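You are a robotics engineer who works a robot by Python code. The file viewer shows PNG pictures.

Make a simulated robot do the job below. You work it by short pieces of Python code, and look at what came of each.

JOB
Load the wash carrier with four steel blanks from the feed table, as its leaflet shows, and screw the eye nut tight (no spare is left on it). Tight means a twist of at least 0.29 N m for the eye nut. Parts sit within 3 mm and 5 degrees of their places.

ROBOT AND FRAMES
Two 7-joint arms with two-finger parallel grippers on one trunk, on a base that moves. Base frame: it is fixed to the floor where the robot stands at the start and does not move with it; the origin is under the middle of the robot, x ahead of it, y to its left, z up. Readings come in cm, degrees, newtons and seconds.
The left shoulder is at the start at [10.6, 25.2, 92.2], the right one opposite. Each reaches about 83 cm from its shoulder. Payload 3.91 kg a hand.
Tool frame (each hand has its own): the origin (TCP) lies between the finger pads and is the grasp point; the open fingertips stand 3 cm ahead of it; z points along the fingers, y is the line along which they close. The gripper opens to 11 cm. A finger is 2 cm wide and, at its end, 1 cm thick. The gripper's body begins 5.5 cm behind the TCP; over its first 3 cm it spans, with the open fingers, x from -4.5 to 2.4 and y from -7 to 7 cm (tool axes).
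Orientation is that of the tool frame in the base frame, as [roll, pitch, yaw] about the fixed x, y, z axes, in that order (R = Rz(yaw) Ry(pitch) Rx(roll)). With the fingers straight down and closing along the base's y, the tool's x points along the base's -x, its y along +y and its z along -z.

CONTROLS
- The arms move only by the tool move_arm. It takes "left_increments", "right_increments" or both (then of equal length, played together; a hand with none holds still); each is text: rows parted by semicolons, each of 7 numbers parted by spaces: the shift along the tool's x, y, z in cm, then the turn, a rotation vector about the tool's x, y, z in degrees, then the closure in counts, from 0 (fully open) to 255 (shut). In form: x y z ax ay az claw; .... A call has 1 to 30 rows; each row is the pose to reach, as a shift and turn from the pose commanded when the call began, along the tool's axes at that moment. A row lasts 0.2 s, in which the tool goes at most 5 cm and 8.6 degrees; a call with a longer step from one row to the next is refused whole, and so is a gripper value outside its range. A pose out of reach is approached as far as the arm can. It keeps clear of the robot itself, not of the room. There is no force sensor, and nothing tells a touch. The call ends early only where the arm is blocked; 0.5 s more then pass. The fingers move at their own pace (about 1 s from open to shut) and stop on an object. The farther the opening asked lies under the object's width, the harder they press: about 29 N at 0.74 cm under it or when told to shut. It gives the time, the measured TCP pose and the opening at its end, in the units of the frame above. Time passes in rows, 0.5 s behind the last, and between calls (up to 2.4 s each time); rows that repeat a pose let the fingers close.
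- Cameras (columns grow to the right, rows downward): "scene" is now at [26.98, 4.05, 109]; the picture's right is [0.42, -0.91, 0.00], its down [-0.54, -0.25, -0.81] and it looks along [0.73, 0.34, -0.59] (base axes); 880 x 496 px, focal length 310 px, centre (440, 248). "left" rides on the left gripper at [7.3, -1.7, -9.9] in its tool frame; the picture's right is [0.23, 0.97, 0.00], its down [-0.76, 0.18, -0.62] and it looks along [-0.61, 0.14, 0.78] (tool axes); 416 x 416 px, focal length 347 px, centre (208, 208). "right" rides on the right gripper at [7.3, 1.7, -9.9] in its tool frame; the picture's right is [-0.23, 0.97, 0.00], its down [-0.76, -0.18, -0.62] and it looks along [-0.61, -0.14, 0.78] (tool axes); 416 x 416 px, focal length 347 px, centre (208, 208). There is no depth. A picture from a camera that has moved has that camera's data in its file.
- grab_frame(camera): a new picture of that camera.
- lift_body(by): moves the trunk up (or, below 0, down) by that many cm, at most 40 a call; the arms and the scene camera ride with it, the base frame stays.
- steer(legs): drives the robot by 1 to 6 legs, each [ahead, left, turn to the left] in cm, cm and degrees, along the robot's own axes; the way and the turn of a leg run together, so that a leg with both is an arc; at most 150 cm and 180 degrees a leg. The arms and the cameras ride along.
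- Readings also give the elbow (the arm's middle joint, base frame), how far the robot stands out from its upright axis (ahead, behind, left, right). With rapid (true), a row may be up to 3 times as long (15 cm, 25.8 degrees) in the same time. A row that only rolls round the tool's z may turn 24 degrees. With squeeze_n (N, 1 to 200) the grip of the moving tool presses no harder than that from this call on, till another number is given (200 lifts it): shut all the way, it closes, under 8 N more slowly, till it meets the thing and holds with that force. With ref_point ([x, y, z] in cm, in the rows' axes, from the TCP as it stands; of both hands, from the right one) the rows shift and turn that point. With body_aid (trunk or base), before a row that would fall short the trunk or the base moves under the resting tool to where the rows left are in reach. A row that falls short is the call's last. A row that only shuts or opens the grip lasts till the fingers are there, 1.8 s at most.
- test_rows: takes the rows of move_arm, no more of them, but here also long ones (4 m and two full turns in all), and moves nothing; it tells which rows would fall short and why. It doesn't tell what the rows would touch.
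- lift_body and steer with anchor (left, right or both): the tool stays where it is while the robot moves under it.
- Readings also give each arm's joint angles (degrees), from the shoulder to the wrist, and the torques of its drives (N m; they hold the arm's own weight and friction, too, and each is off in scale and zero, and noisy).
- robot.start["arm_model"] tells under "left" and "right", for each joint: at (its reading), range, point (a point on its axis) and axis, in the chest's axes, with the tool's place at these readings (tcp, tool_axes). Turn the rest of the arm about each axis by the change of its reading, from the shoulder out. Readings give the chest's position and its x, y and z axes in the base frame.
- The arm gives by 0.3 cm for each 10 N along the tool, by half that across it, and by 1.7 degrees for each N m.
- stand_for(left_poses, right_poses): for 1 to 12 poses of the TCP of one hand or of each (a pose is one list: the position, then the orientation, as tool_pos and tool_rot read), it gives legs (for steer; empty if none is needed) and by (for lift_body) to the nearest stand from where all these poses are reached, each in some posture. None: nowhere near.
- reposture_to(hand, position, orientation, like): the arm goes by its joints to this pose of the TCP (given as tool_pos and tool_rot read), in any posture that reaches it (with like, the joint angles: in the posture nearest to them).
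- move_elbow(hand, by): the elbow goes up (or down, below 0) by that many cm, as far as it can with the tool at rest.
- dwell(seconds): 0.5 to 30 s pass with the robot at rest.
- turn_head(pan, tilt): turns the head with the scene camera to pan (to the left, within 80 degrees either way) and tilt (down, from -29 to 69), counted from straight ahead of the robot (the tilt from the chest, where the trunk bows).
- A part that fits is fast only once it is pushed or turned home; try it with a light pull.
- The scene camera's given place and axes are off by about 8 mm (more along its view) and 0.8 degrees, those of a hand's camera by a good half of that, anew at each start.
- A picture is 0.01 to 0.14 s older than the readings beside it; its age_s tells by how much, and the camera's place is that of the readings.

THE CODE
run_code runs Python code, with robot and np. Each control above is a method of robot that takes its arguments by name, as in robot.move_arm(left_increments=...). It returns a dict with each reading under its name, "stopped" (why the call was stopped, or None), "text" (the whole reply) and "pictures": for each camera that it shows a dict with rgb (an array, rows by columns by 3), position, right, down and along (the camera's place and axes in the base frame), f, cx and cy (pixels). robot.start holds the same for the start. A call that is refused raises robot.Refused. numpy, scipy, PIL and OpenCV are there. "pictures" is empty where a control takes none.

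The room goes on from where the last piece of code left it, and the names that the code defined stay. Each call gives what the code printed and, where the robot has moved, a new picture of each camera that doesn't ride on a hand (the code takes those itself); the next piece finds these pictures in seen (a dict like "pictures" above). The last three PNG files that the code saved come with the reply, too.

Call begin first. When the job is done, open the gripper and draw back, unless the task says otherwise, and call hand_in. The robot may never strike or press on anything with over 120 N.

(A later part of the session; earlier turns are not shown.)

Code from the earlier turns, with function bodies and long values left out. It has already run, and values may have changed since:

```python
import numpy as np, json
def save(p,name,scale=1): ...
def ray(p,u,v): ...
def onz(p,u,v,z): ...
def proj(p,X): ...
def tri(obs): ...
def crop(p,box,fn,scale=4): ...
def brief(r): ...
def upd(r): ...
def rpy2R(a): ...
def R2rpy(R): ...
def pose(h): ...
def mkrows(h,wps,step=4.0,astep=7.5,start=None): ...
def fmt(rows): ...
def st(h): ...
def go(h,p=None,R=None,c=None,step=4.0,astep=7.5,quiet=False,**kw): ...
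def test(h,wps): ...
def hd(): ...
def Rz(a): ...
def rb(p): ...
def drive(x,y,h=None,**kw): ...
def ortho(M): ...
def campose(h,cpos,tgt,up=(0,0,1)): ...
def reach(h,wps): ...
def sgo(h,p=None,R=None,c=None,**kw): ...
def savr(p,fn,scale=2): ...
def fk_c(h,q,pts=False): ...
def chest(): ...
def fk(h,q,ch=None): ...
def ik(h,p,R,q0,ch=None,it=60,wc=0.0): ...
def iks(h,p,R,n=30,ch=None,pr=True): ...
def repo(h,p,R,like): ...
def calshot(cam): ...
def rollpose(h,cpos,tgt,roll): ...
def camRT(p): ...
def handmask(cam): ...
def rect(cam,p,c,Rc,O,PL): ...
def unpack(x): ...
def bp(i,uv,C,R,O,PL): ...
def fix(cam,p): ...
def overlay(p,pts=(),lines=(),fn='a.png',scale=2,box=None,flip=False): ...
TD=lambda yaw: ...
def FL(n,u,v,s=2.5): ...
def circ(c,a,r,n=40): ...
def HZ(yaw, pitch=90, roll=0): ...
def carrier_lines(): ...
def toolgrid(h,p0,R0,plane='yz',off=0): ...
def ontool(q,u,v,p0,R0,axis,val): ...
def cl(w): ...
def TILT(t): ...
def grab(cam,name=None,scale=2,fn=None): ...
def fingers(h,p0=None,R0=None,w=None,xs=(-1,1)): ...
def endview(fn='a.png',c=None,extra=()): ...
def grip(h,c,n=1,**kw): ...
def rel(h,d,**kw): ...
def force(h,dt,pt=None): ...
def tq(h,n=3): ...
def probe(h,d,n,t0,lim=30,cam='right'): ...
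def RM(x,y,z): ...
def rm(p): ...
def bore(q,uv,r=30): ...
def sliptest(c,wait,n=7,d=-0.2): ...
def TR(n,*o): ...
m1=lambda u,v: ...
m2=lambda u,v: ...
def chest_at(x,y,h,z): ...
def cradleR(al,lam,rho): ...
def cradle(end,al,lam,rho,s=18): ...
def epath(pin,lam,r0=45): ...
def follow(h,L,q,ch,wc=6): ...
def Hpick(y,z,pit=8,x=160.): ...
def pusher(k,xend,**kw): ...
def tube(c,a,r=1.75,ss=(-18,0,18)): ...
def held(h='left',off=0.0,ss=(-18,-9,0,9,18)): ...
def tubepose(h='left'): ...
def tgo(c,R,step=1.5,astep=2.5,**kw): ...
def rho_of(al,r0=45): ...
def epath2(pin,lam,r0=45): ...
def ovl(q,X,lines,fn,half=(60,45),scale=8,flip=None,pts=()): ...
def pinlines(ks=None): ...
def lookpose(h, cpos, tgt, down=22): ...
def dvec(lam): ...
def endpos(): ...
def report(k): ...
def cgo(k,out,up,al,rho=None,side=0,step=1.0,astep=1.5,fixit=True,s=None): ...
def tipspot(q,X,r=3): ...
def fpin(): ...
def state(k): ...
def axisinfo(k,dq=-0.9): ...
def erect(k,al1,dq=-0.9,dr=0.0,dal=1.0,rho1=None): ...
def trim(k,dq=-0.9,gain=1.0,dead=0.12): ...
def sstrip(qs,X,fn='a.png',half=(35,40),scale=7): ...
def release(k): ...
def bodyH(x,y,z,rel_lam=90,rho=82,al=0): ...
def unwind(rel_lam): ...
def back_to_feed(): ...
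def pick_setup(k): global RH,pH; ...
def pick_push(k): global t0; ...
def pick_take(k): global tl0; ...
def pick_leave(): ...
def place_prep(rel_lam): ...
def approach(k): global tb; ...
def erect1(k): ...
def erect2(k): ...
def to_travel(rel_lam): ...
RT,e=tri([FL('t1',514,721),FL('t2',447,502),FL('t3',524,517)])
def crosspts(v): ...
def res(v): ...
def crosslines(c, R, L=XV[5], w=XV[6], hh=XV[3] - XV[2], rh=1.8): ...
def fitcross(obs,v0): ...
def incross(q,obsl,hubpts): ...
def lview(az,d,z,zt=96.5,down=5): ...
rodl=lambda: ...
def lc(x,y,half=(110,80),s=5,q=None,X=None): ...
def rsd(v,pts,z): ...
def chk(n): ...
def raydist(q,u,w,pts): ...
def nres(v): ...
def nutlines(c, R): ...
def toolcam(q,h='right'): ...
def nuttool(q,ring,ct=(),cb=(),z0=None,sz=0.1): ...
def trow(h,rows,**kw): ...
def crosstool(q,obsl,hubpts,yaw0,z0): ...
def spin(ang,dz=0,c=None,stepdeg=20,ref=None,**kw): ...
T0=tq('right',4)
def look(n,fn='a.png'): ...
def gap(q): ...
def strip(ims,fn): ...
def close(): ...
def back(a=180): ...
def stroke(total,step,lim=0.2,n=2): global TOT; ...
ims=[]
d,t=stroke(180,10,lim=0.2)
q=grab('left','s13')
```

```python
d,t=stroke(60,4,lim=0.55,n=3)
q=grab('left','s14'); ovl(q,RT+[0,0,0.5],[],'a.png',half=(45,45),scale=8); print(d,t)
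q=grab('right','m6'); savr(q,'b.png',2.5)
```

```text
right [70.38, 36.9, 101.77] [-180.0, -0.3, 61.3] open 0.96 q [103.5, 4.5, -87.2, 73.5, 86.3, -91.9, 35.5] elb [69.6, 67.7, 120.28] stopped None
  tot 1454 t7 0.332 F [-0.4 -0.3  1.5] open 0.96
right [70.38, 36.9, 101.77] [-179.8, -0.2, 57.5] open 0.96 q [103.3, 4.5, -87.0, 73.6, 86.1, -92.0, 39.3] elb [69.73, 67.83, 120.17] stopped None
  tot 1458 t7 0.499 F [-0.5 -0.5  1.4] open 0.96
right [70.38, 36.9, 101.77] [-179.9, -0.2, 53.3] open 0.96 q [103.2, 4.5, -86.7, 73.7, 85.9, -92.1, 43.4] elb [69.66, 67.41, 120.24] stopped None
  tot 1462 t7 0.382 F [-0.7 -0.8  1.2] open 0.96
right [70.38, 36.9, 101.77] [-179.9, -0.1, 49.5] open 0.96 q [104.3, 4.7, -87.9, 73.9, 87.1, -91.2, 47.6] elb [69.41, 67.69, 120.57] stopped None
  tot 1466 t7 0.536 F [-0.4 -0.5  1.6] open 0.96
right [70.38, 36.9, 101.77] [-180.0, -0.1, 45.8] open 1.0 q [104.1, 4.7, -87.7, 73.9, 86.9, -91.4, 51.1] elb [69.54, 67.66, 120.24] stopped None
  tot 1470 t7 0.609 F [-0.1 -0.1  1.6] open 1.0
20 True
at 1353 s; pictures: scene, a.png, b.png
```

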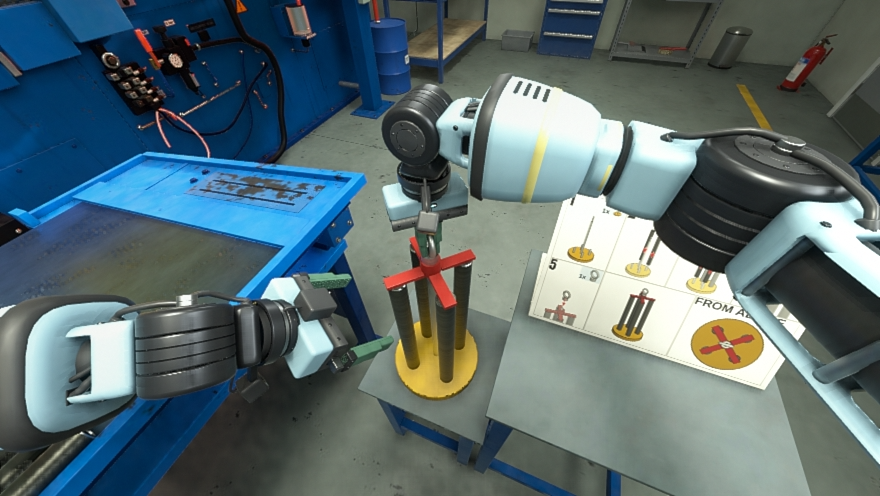

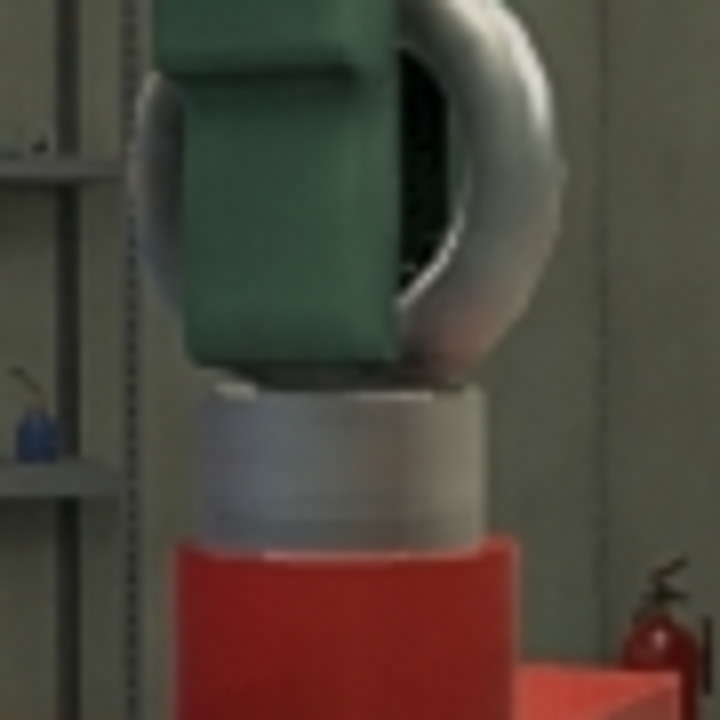

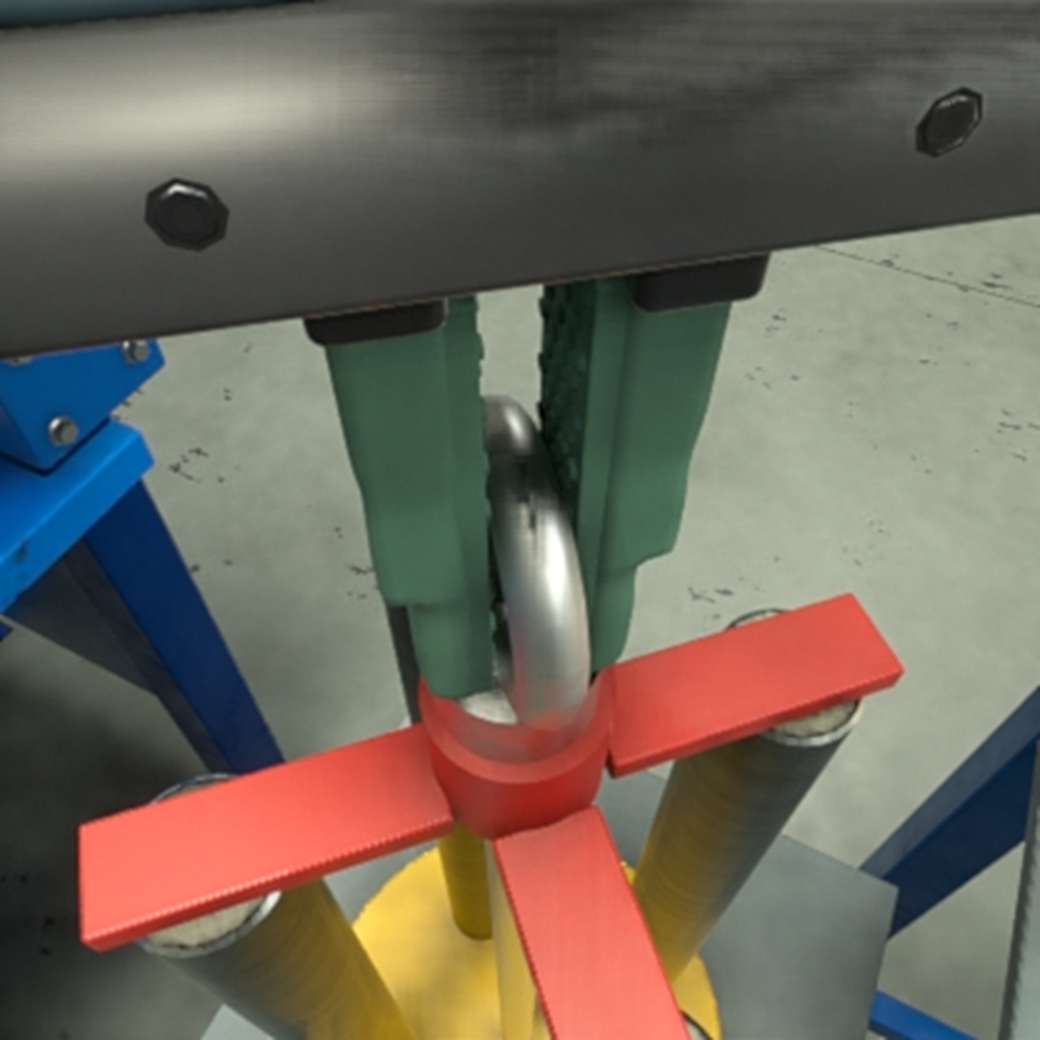

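```python
d,t=stroke(3,3,lim=0.9,n=4)
q=grab('right','m7')
grip('right',cl(6.6))
T=tq('right',3); print('free t7',T[6]-T0[6])
q=grab('right','m8'); savr(q,'b.png',2.5)
q=grab('left','s15'); ovl(q,RT+[0,0,0.5],[],'a.png',half=(45,45),scale=8);
```

```text
right [70.38, 36.9, 101.77] [-179.9, -0.1, 42.8] open 1.0 q [104.1, 4.6, -87.6, 73.9, 86.8, -91.5, 54.3] elb [69.54, 67.66, 120.24] stopped None
  tot 1473 t7 0.675 F [-0.3 -0.6  1.4] open 1.0
right [70.42, 36.89, 101.77] [-179.5, 0.1, 41.7] open 6.61 q [104.1, 4.5, -87.7, 73.9, 86.5, -91.6, 55.6] elb [69.66, 67.51, 120.46] stopped None
free t7 -0.014166666666666671
at 1359 s; pictures: scene, b.png, a.png
```

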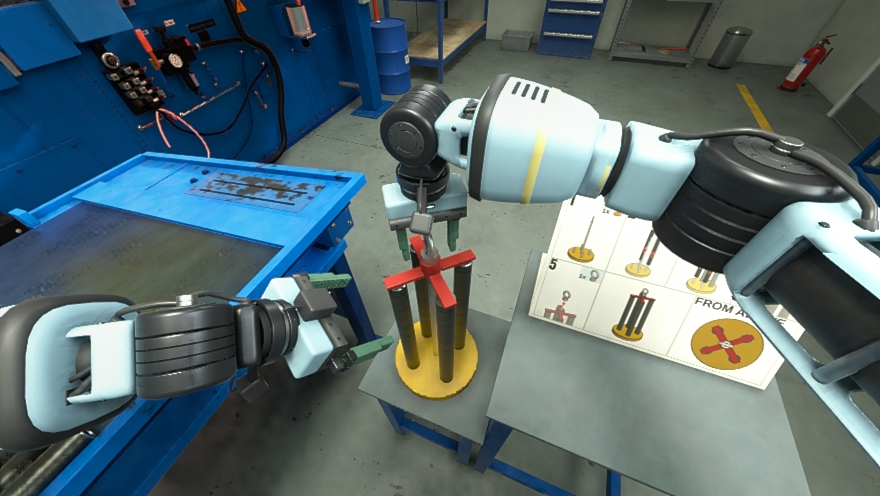

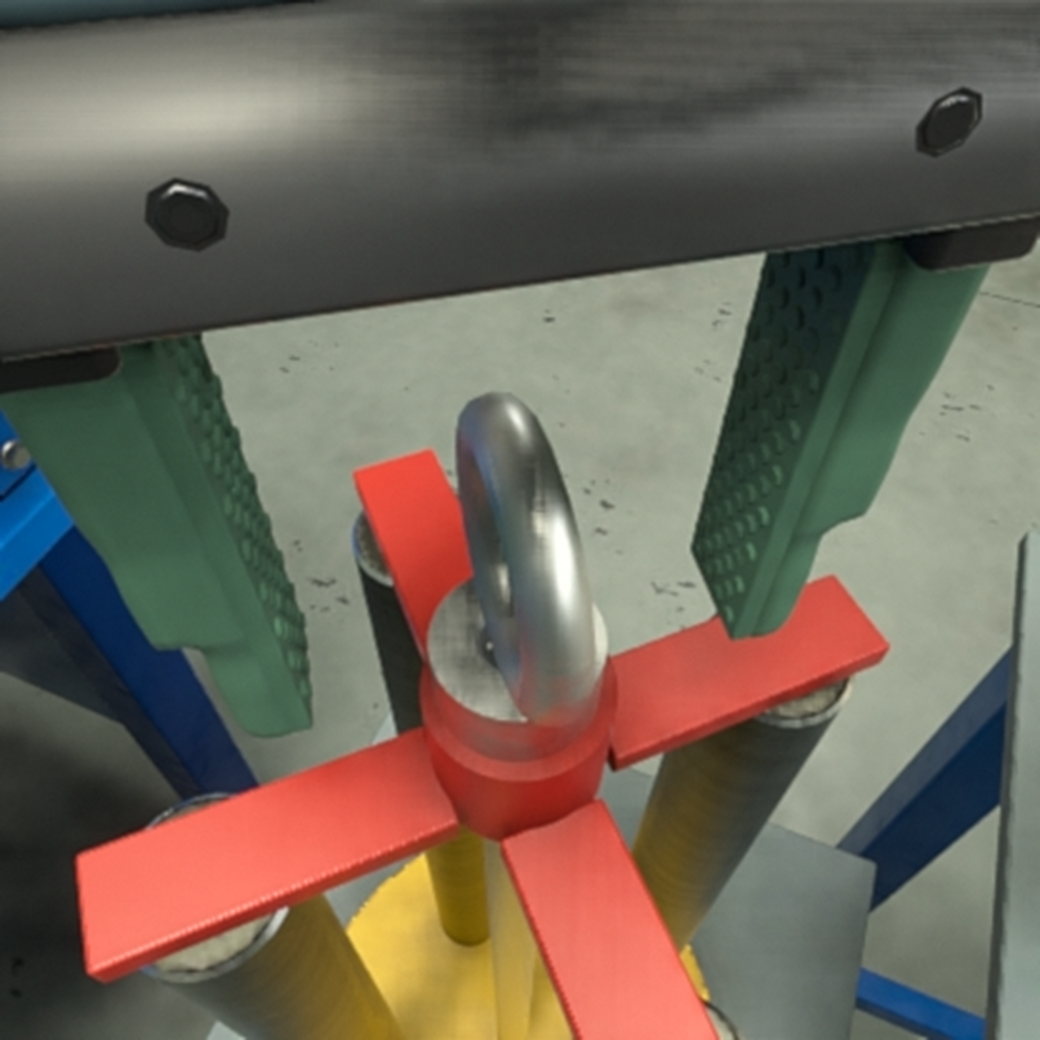

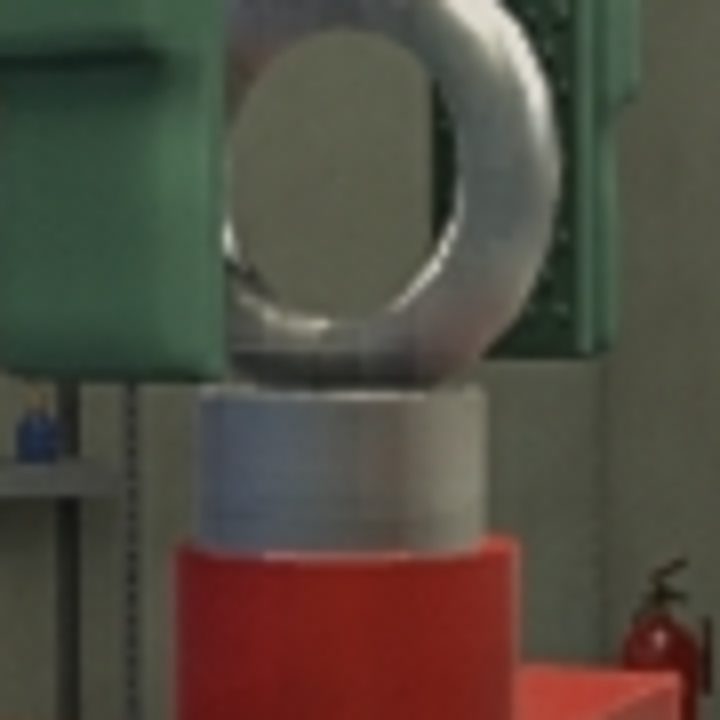

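```python
rel('right',[0,0,8],step=1.5)
grip('right',0)
q=grab('left','f1'); savr(q,'a.png',2.5)
sgo('right',np.array([69,55,113]),TD(207.7),step=3)
sgo('right',np.array([66.4,62.5,113.9]),TD(207.7),step=3)
p,R=pose('left')
sgo('left',p+[1,-3,8],R,step=2)
sgo('left',np.array([86.8,18.1,113.9]),HZ(hd(),20),step=3)
p=grab('scene','f2',2,'b.png')
ovl(p,np.array([RT[0],RT[1],80]),[],'c.png',half=(75,100),scale=5);
```

```text
right [70.44, 36.83, 109.67] [-179.5, 0.0, 41.7] open 6.61 q [111.1, 3.9, -83.6, 72.5, 91.8, -98.0, 55.2] elb [70.02, 67.3, 124.38] stopped None
right [70.43, 36.82, 109.7] [-179.5, 0.0, 41.7] open 11.03 q [111.1, 3.9, -83.6, 72.5, 91.8, -98.0, 55.2] elb [70.02, 67.3, 124.38] stopped None
right [69.04, 55.3, 113.17] [179.9, 0.2, 27.8] open 11.03 q [111.5, 35.4, -78.0, 108.0, 98.4, -102.5, 74.0] elb [66.2, 84.97, 125.25] stopped None
right [66.29, 62.35, 113.87] [179.9, 0.1, 27.9] open 11.03 q [112.6, 47.8, -76.9, 113.0, 100.4, -104.1, 66.9] elb [66.9, 92.12, 124.7] stopped None
left hand would fall short: row 1 (row 1: joint 4 at its end (1 is at the shoulder); short by 2.2 cm and 0.0 degrees; the last pose is in reach with the trunk moved by -20.0 cm; with body_aid the robot looks for a place from which the rows are in reach)
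Traceback (most recent call last):
  File "code144", line 7, in <module>
    sgo('left',p+[1,-3,8],R,step=2)
    ~~~^^^^^^^^^^^^^^^^^^^^^^^^^^^^
  File "code10", line 11, in sgo
    if not reach(h,[(p,R)]): raise Exception('unreachable')
                             ^^^^^^^^^^^^^^^^^^^^^^^^^^^^^^
Exception: unreachable
at 1364 s; pictures: scene, a.png
```

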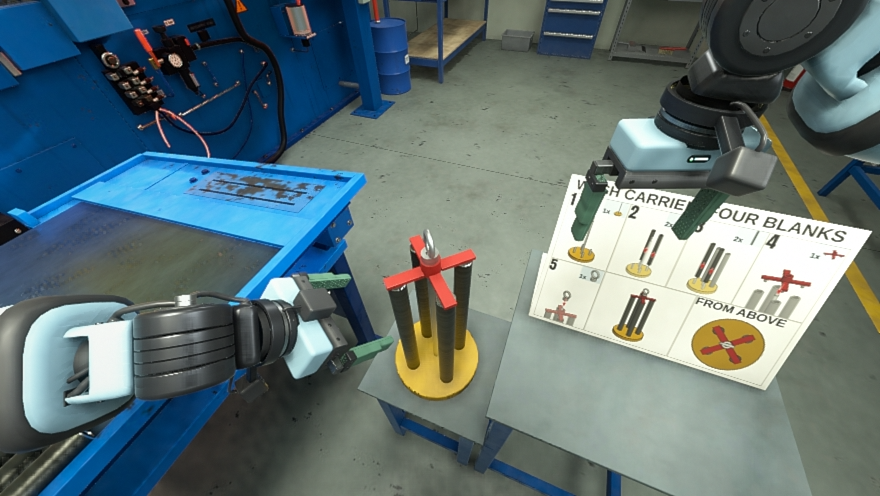

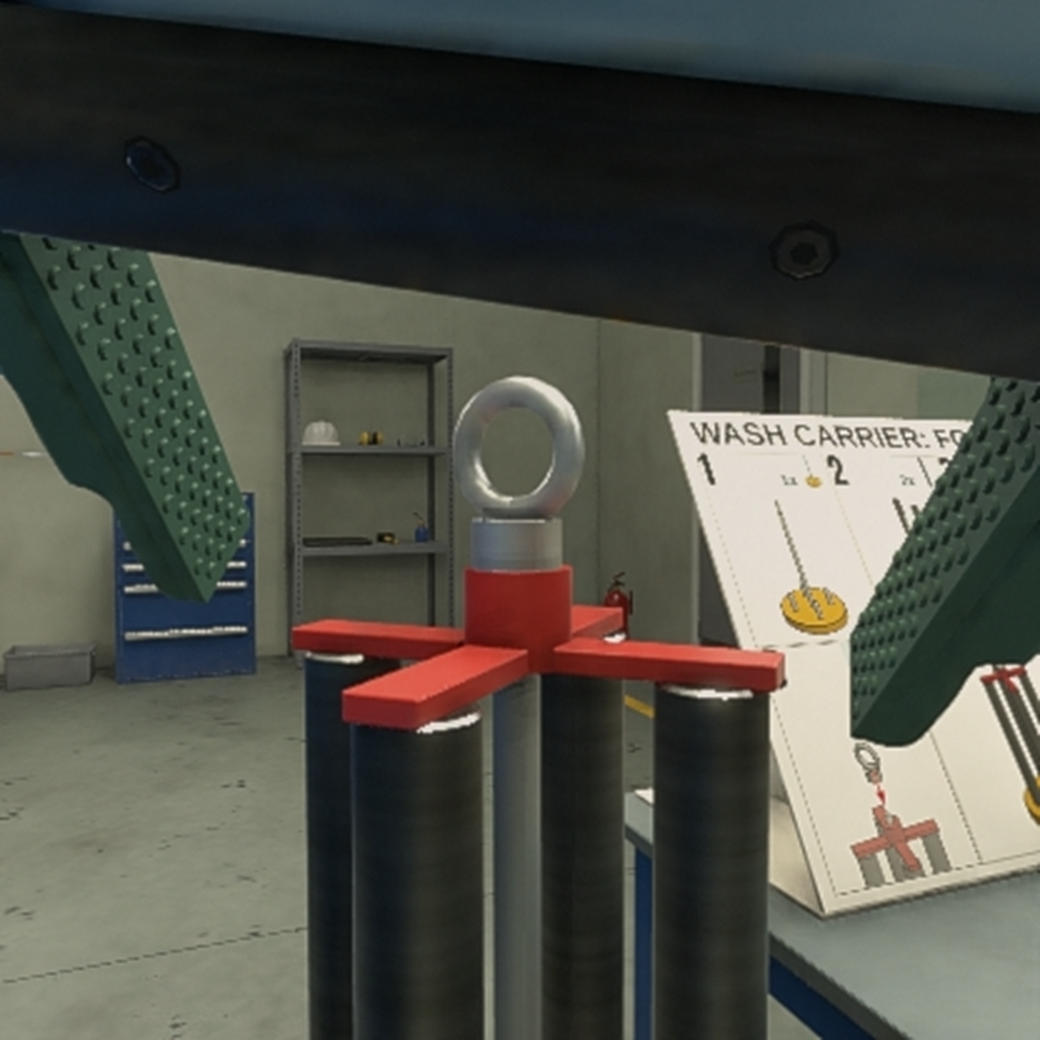

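```python
p,R=pose('left')
sgo('left',np.array([85.5,27,104.]),HZ(160,35),step=2)
sgo('left',np.array([86.8,18.1,113.9]),HZ(hd(),20),step=3)
p=grab('scene','f2')
ovl(p,np.array([RT[0],RT[1],80]),[],'c.png',half=(75,100),scale=5)
upd(robot.turn_head(pan=45,tilt=48)); grab('scene','f3',2,'b.png')
upd(robot.turn_head(pan=0,tilt=45))
```

```text
left [85.49, 26.9, 103.91] [-179.9, 35.5, -19.9] open 11.01 q [95.7, 64.8, -82.0, 132.9, 71.8, -58.4, 23.4] elb [121.38, 5.79, 118.93] stopped None
left [87.0, 18.19, 113.84] [179.6, 20.2, 27.5] open 11.01 q [111.9, 59.6, -77.8, 122.3, 83.4, -93.7, 61.4] elb [118.32, 5.85, 124.31] stopped None
at 1370 s; pictures: scene, c.png, b.png
```

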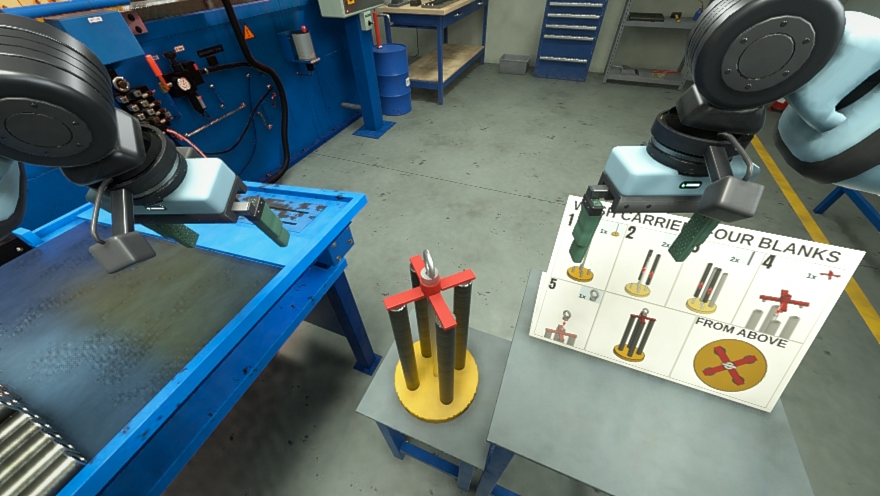

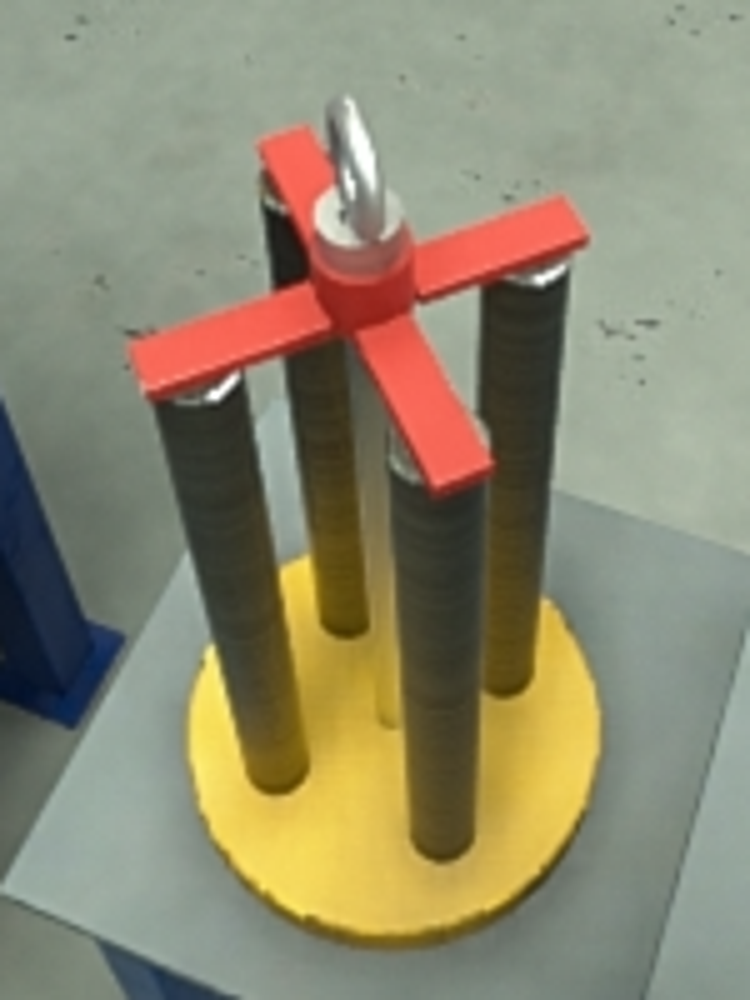

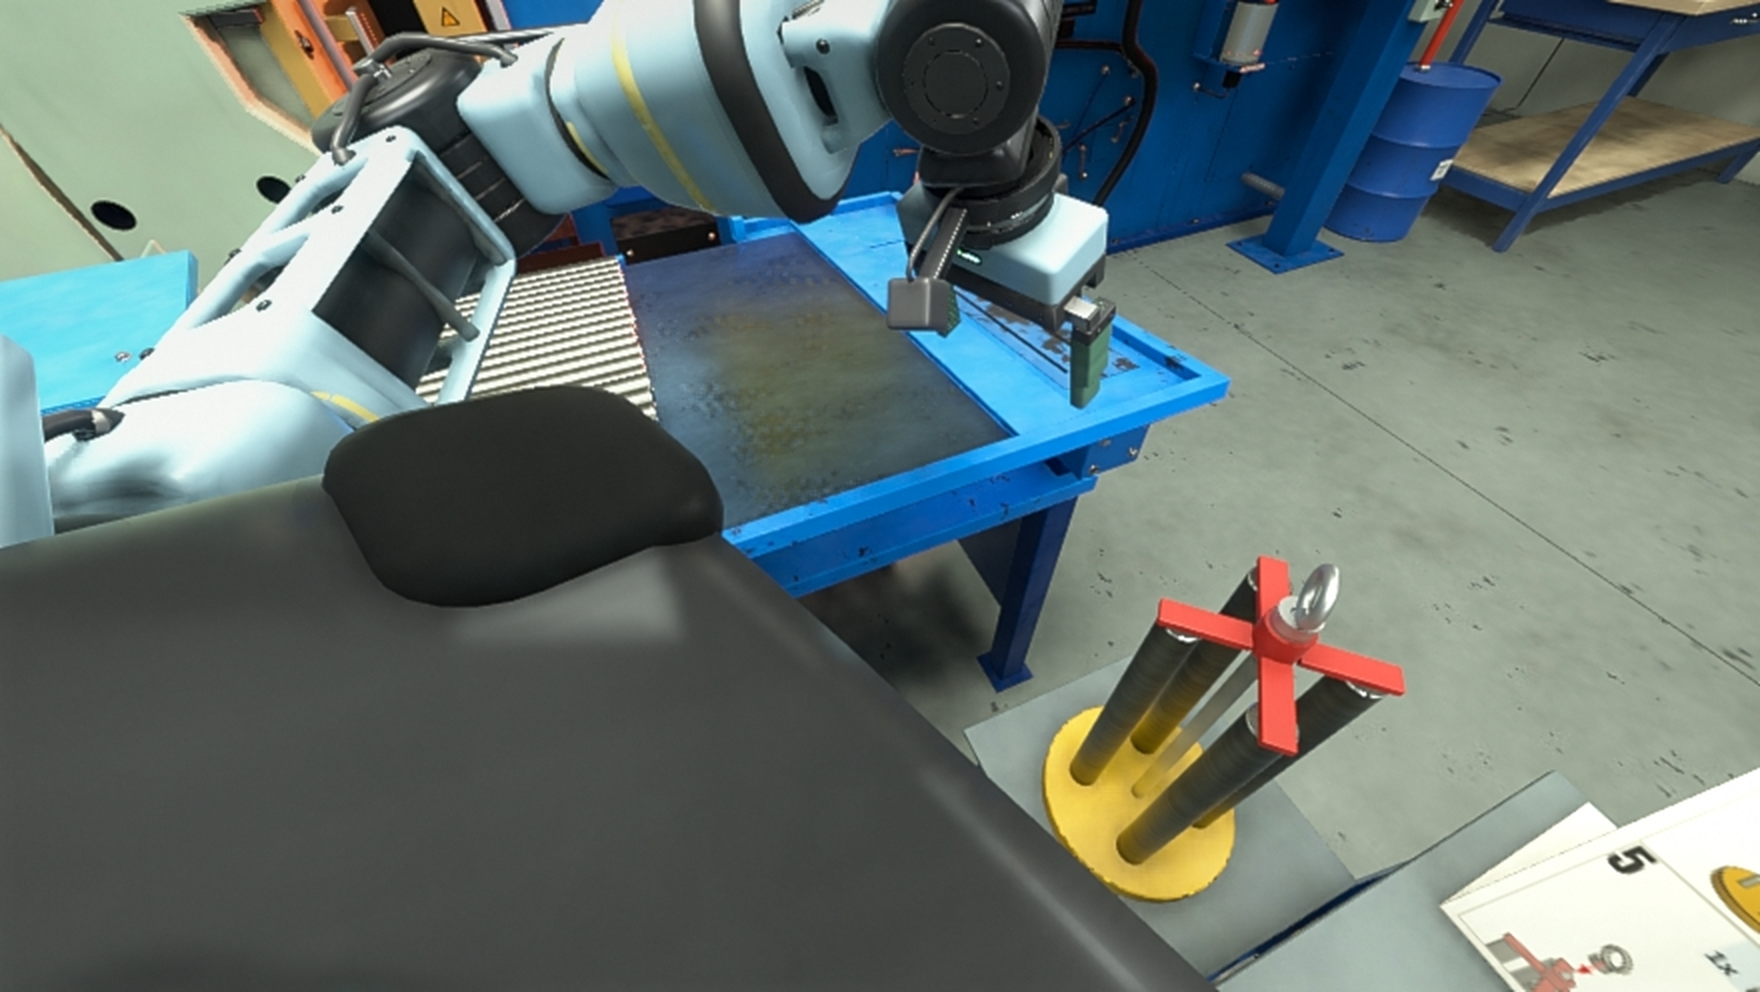

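Request:
hand_in()

```text
Handed in.
```

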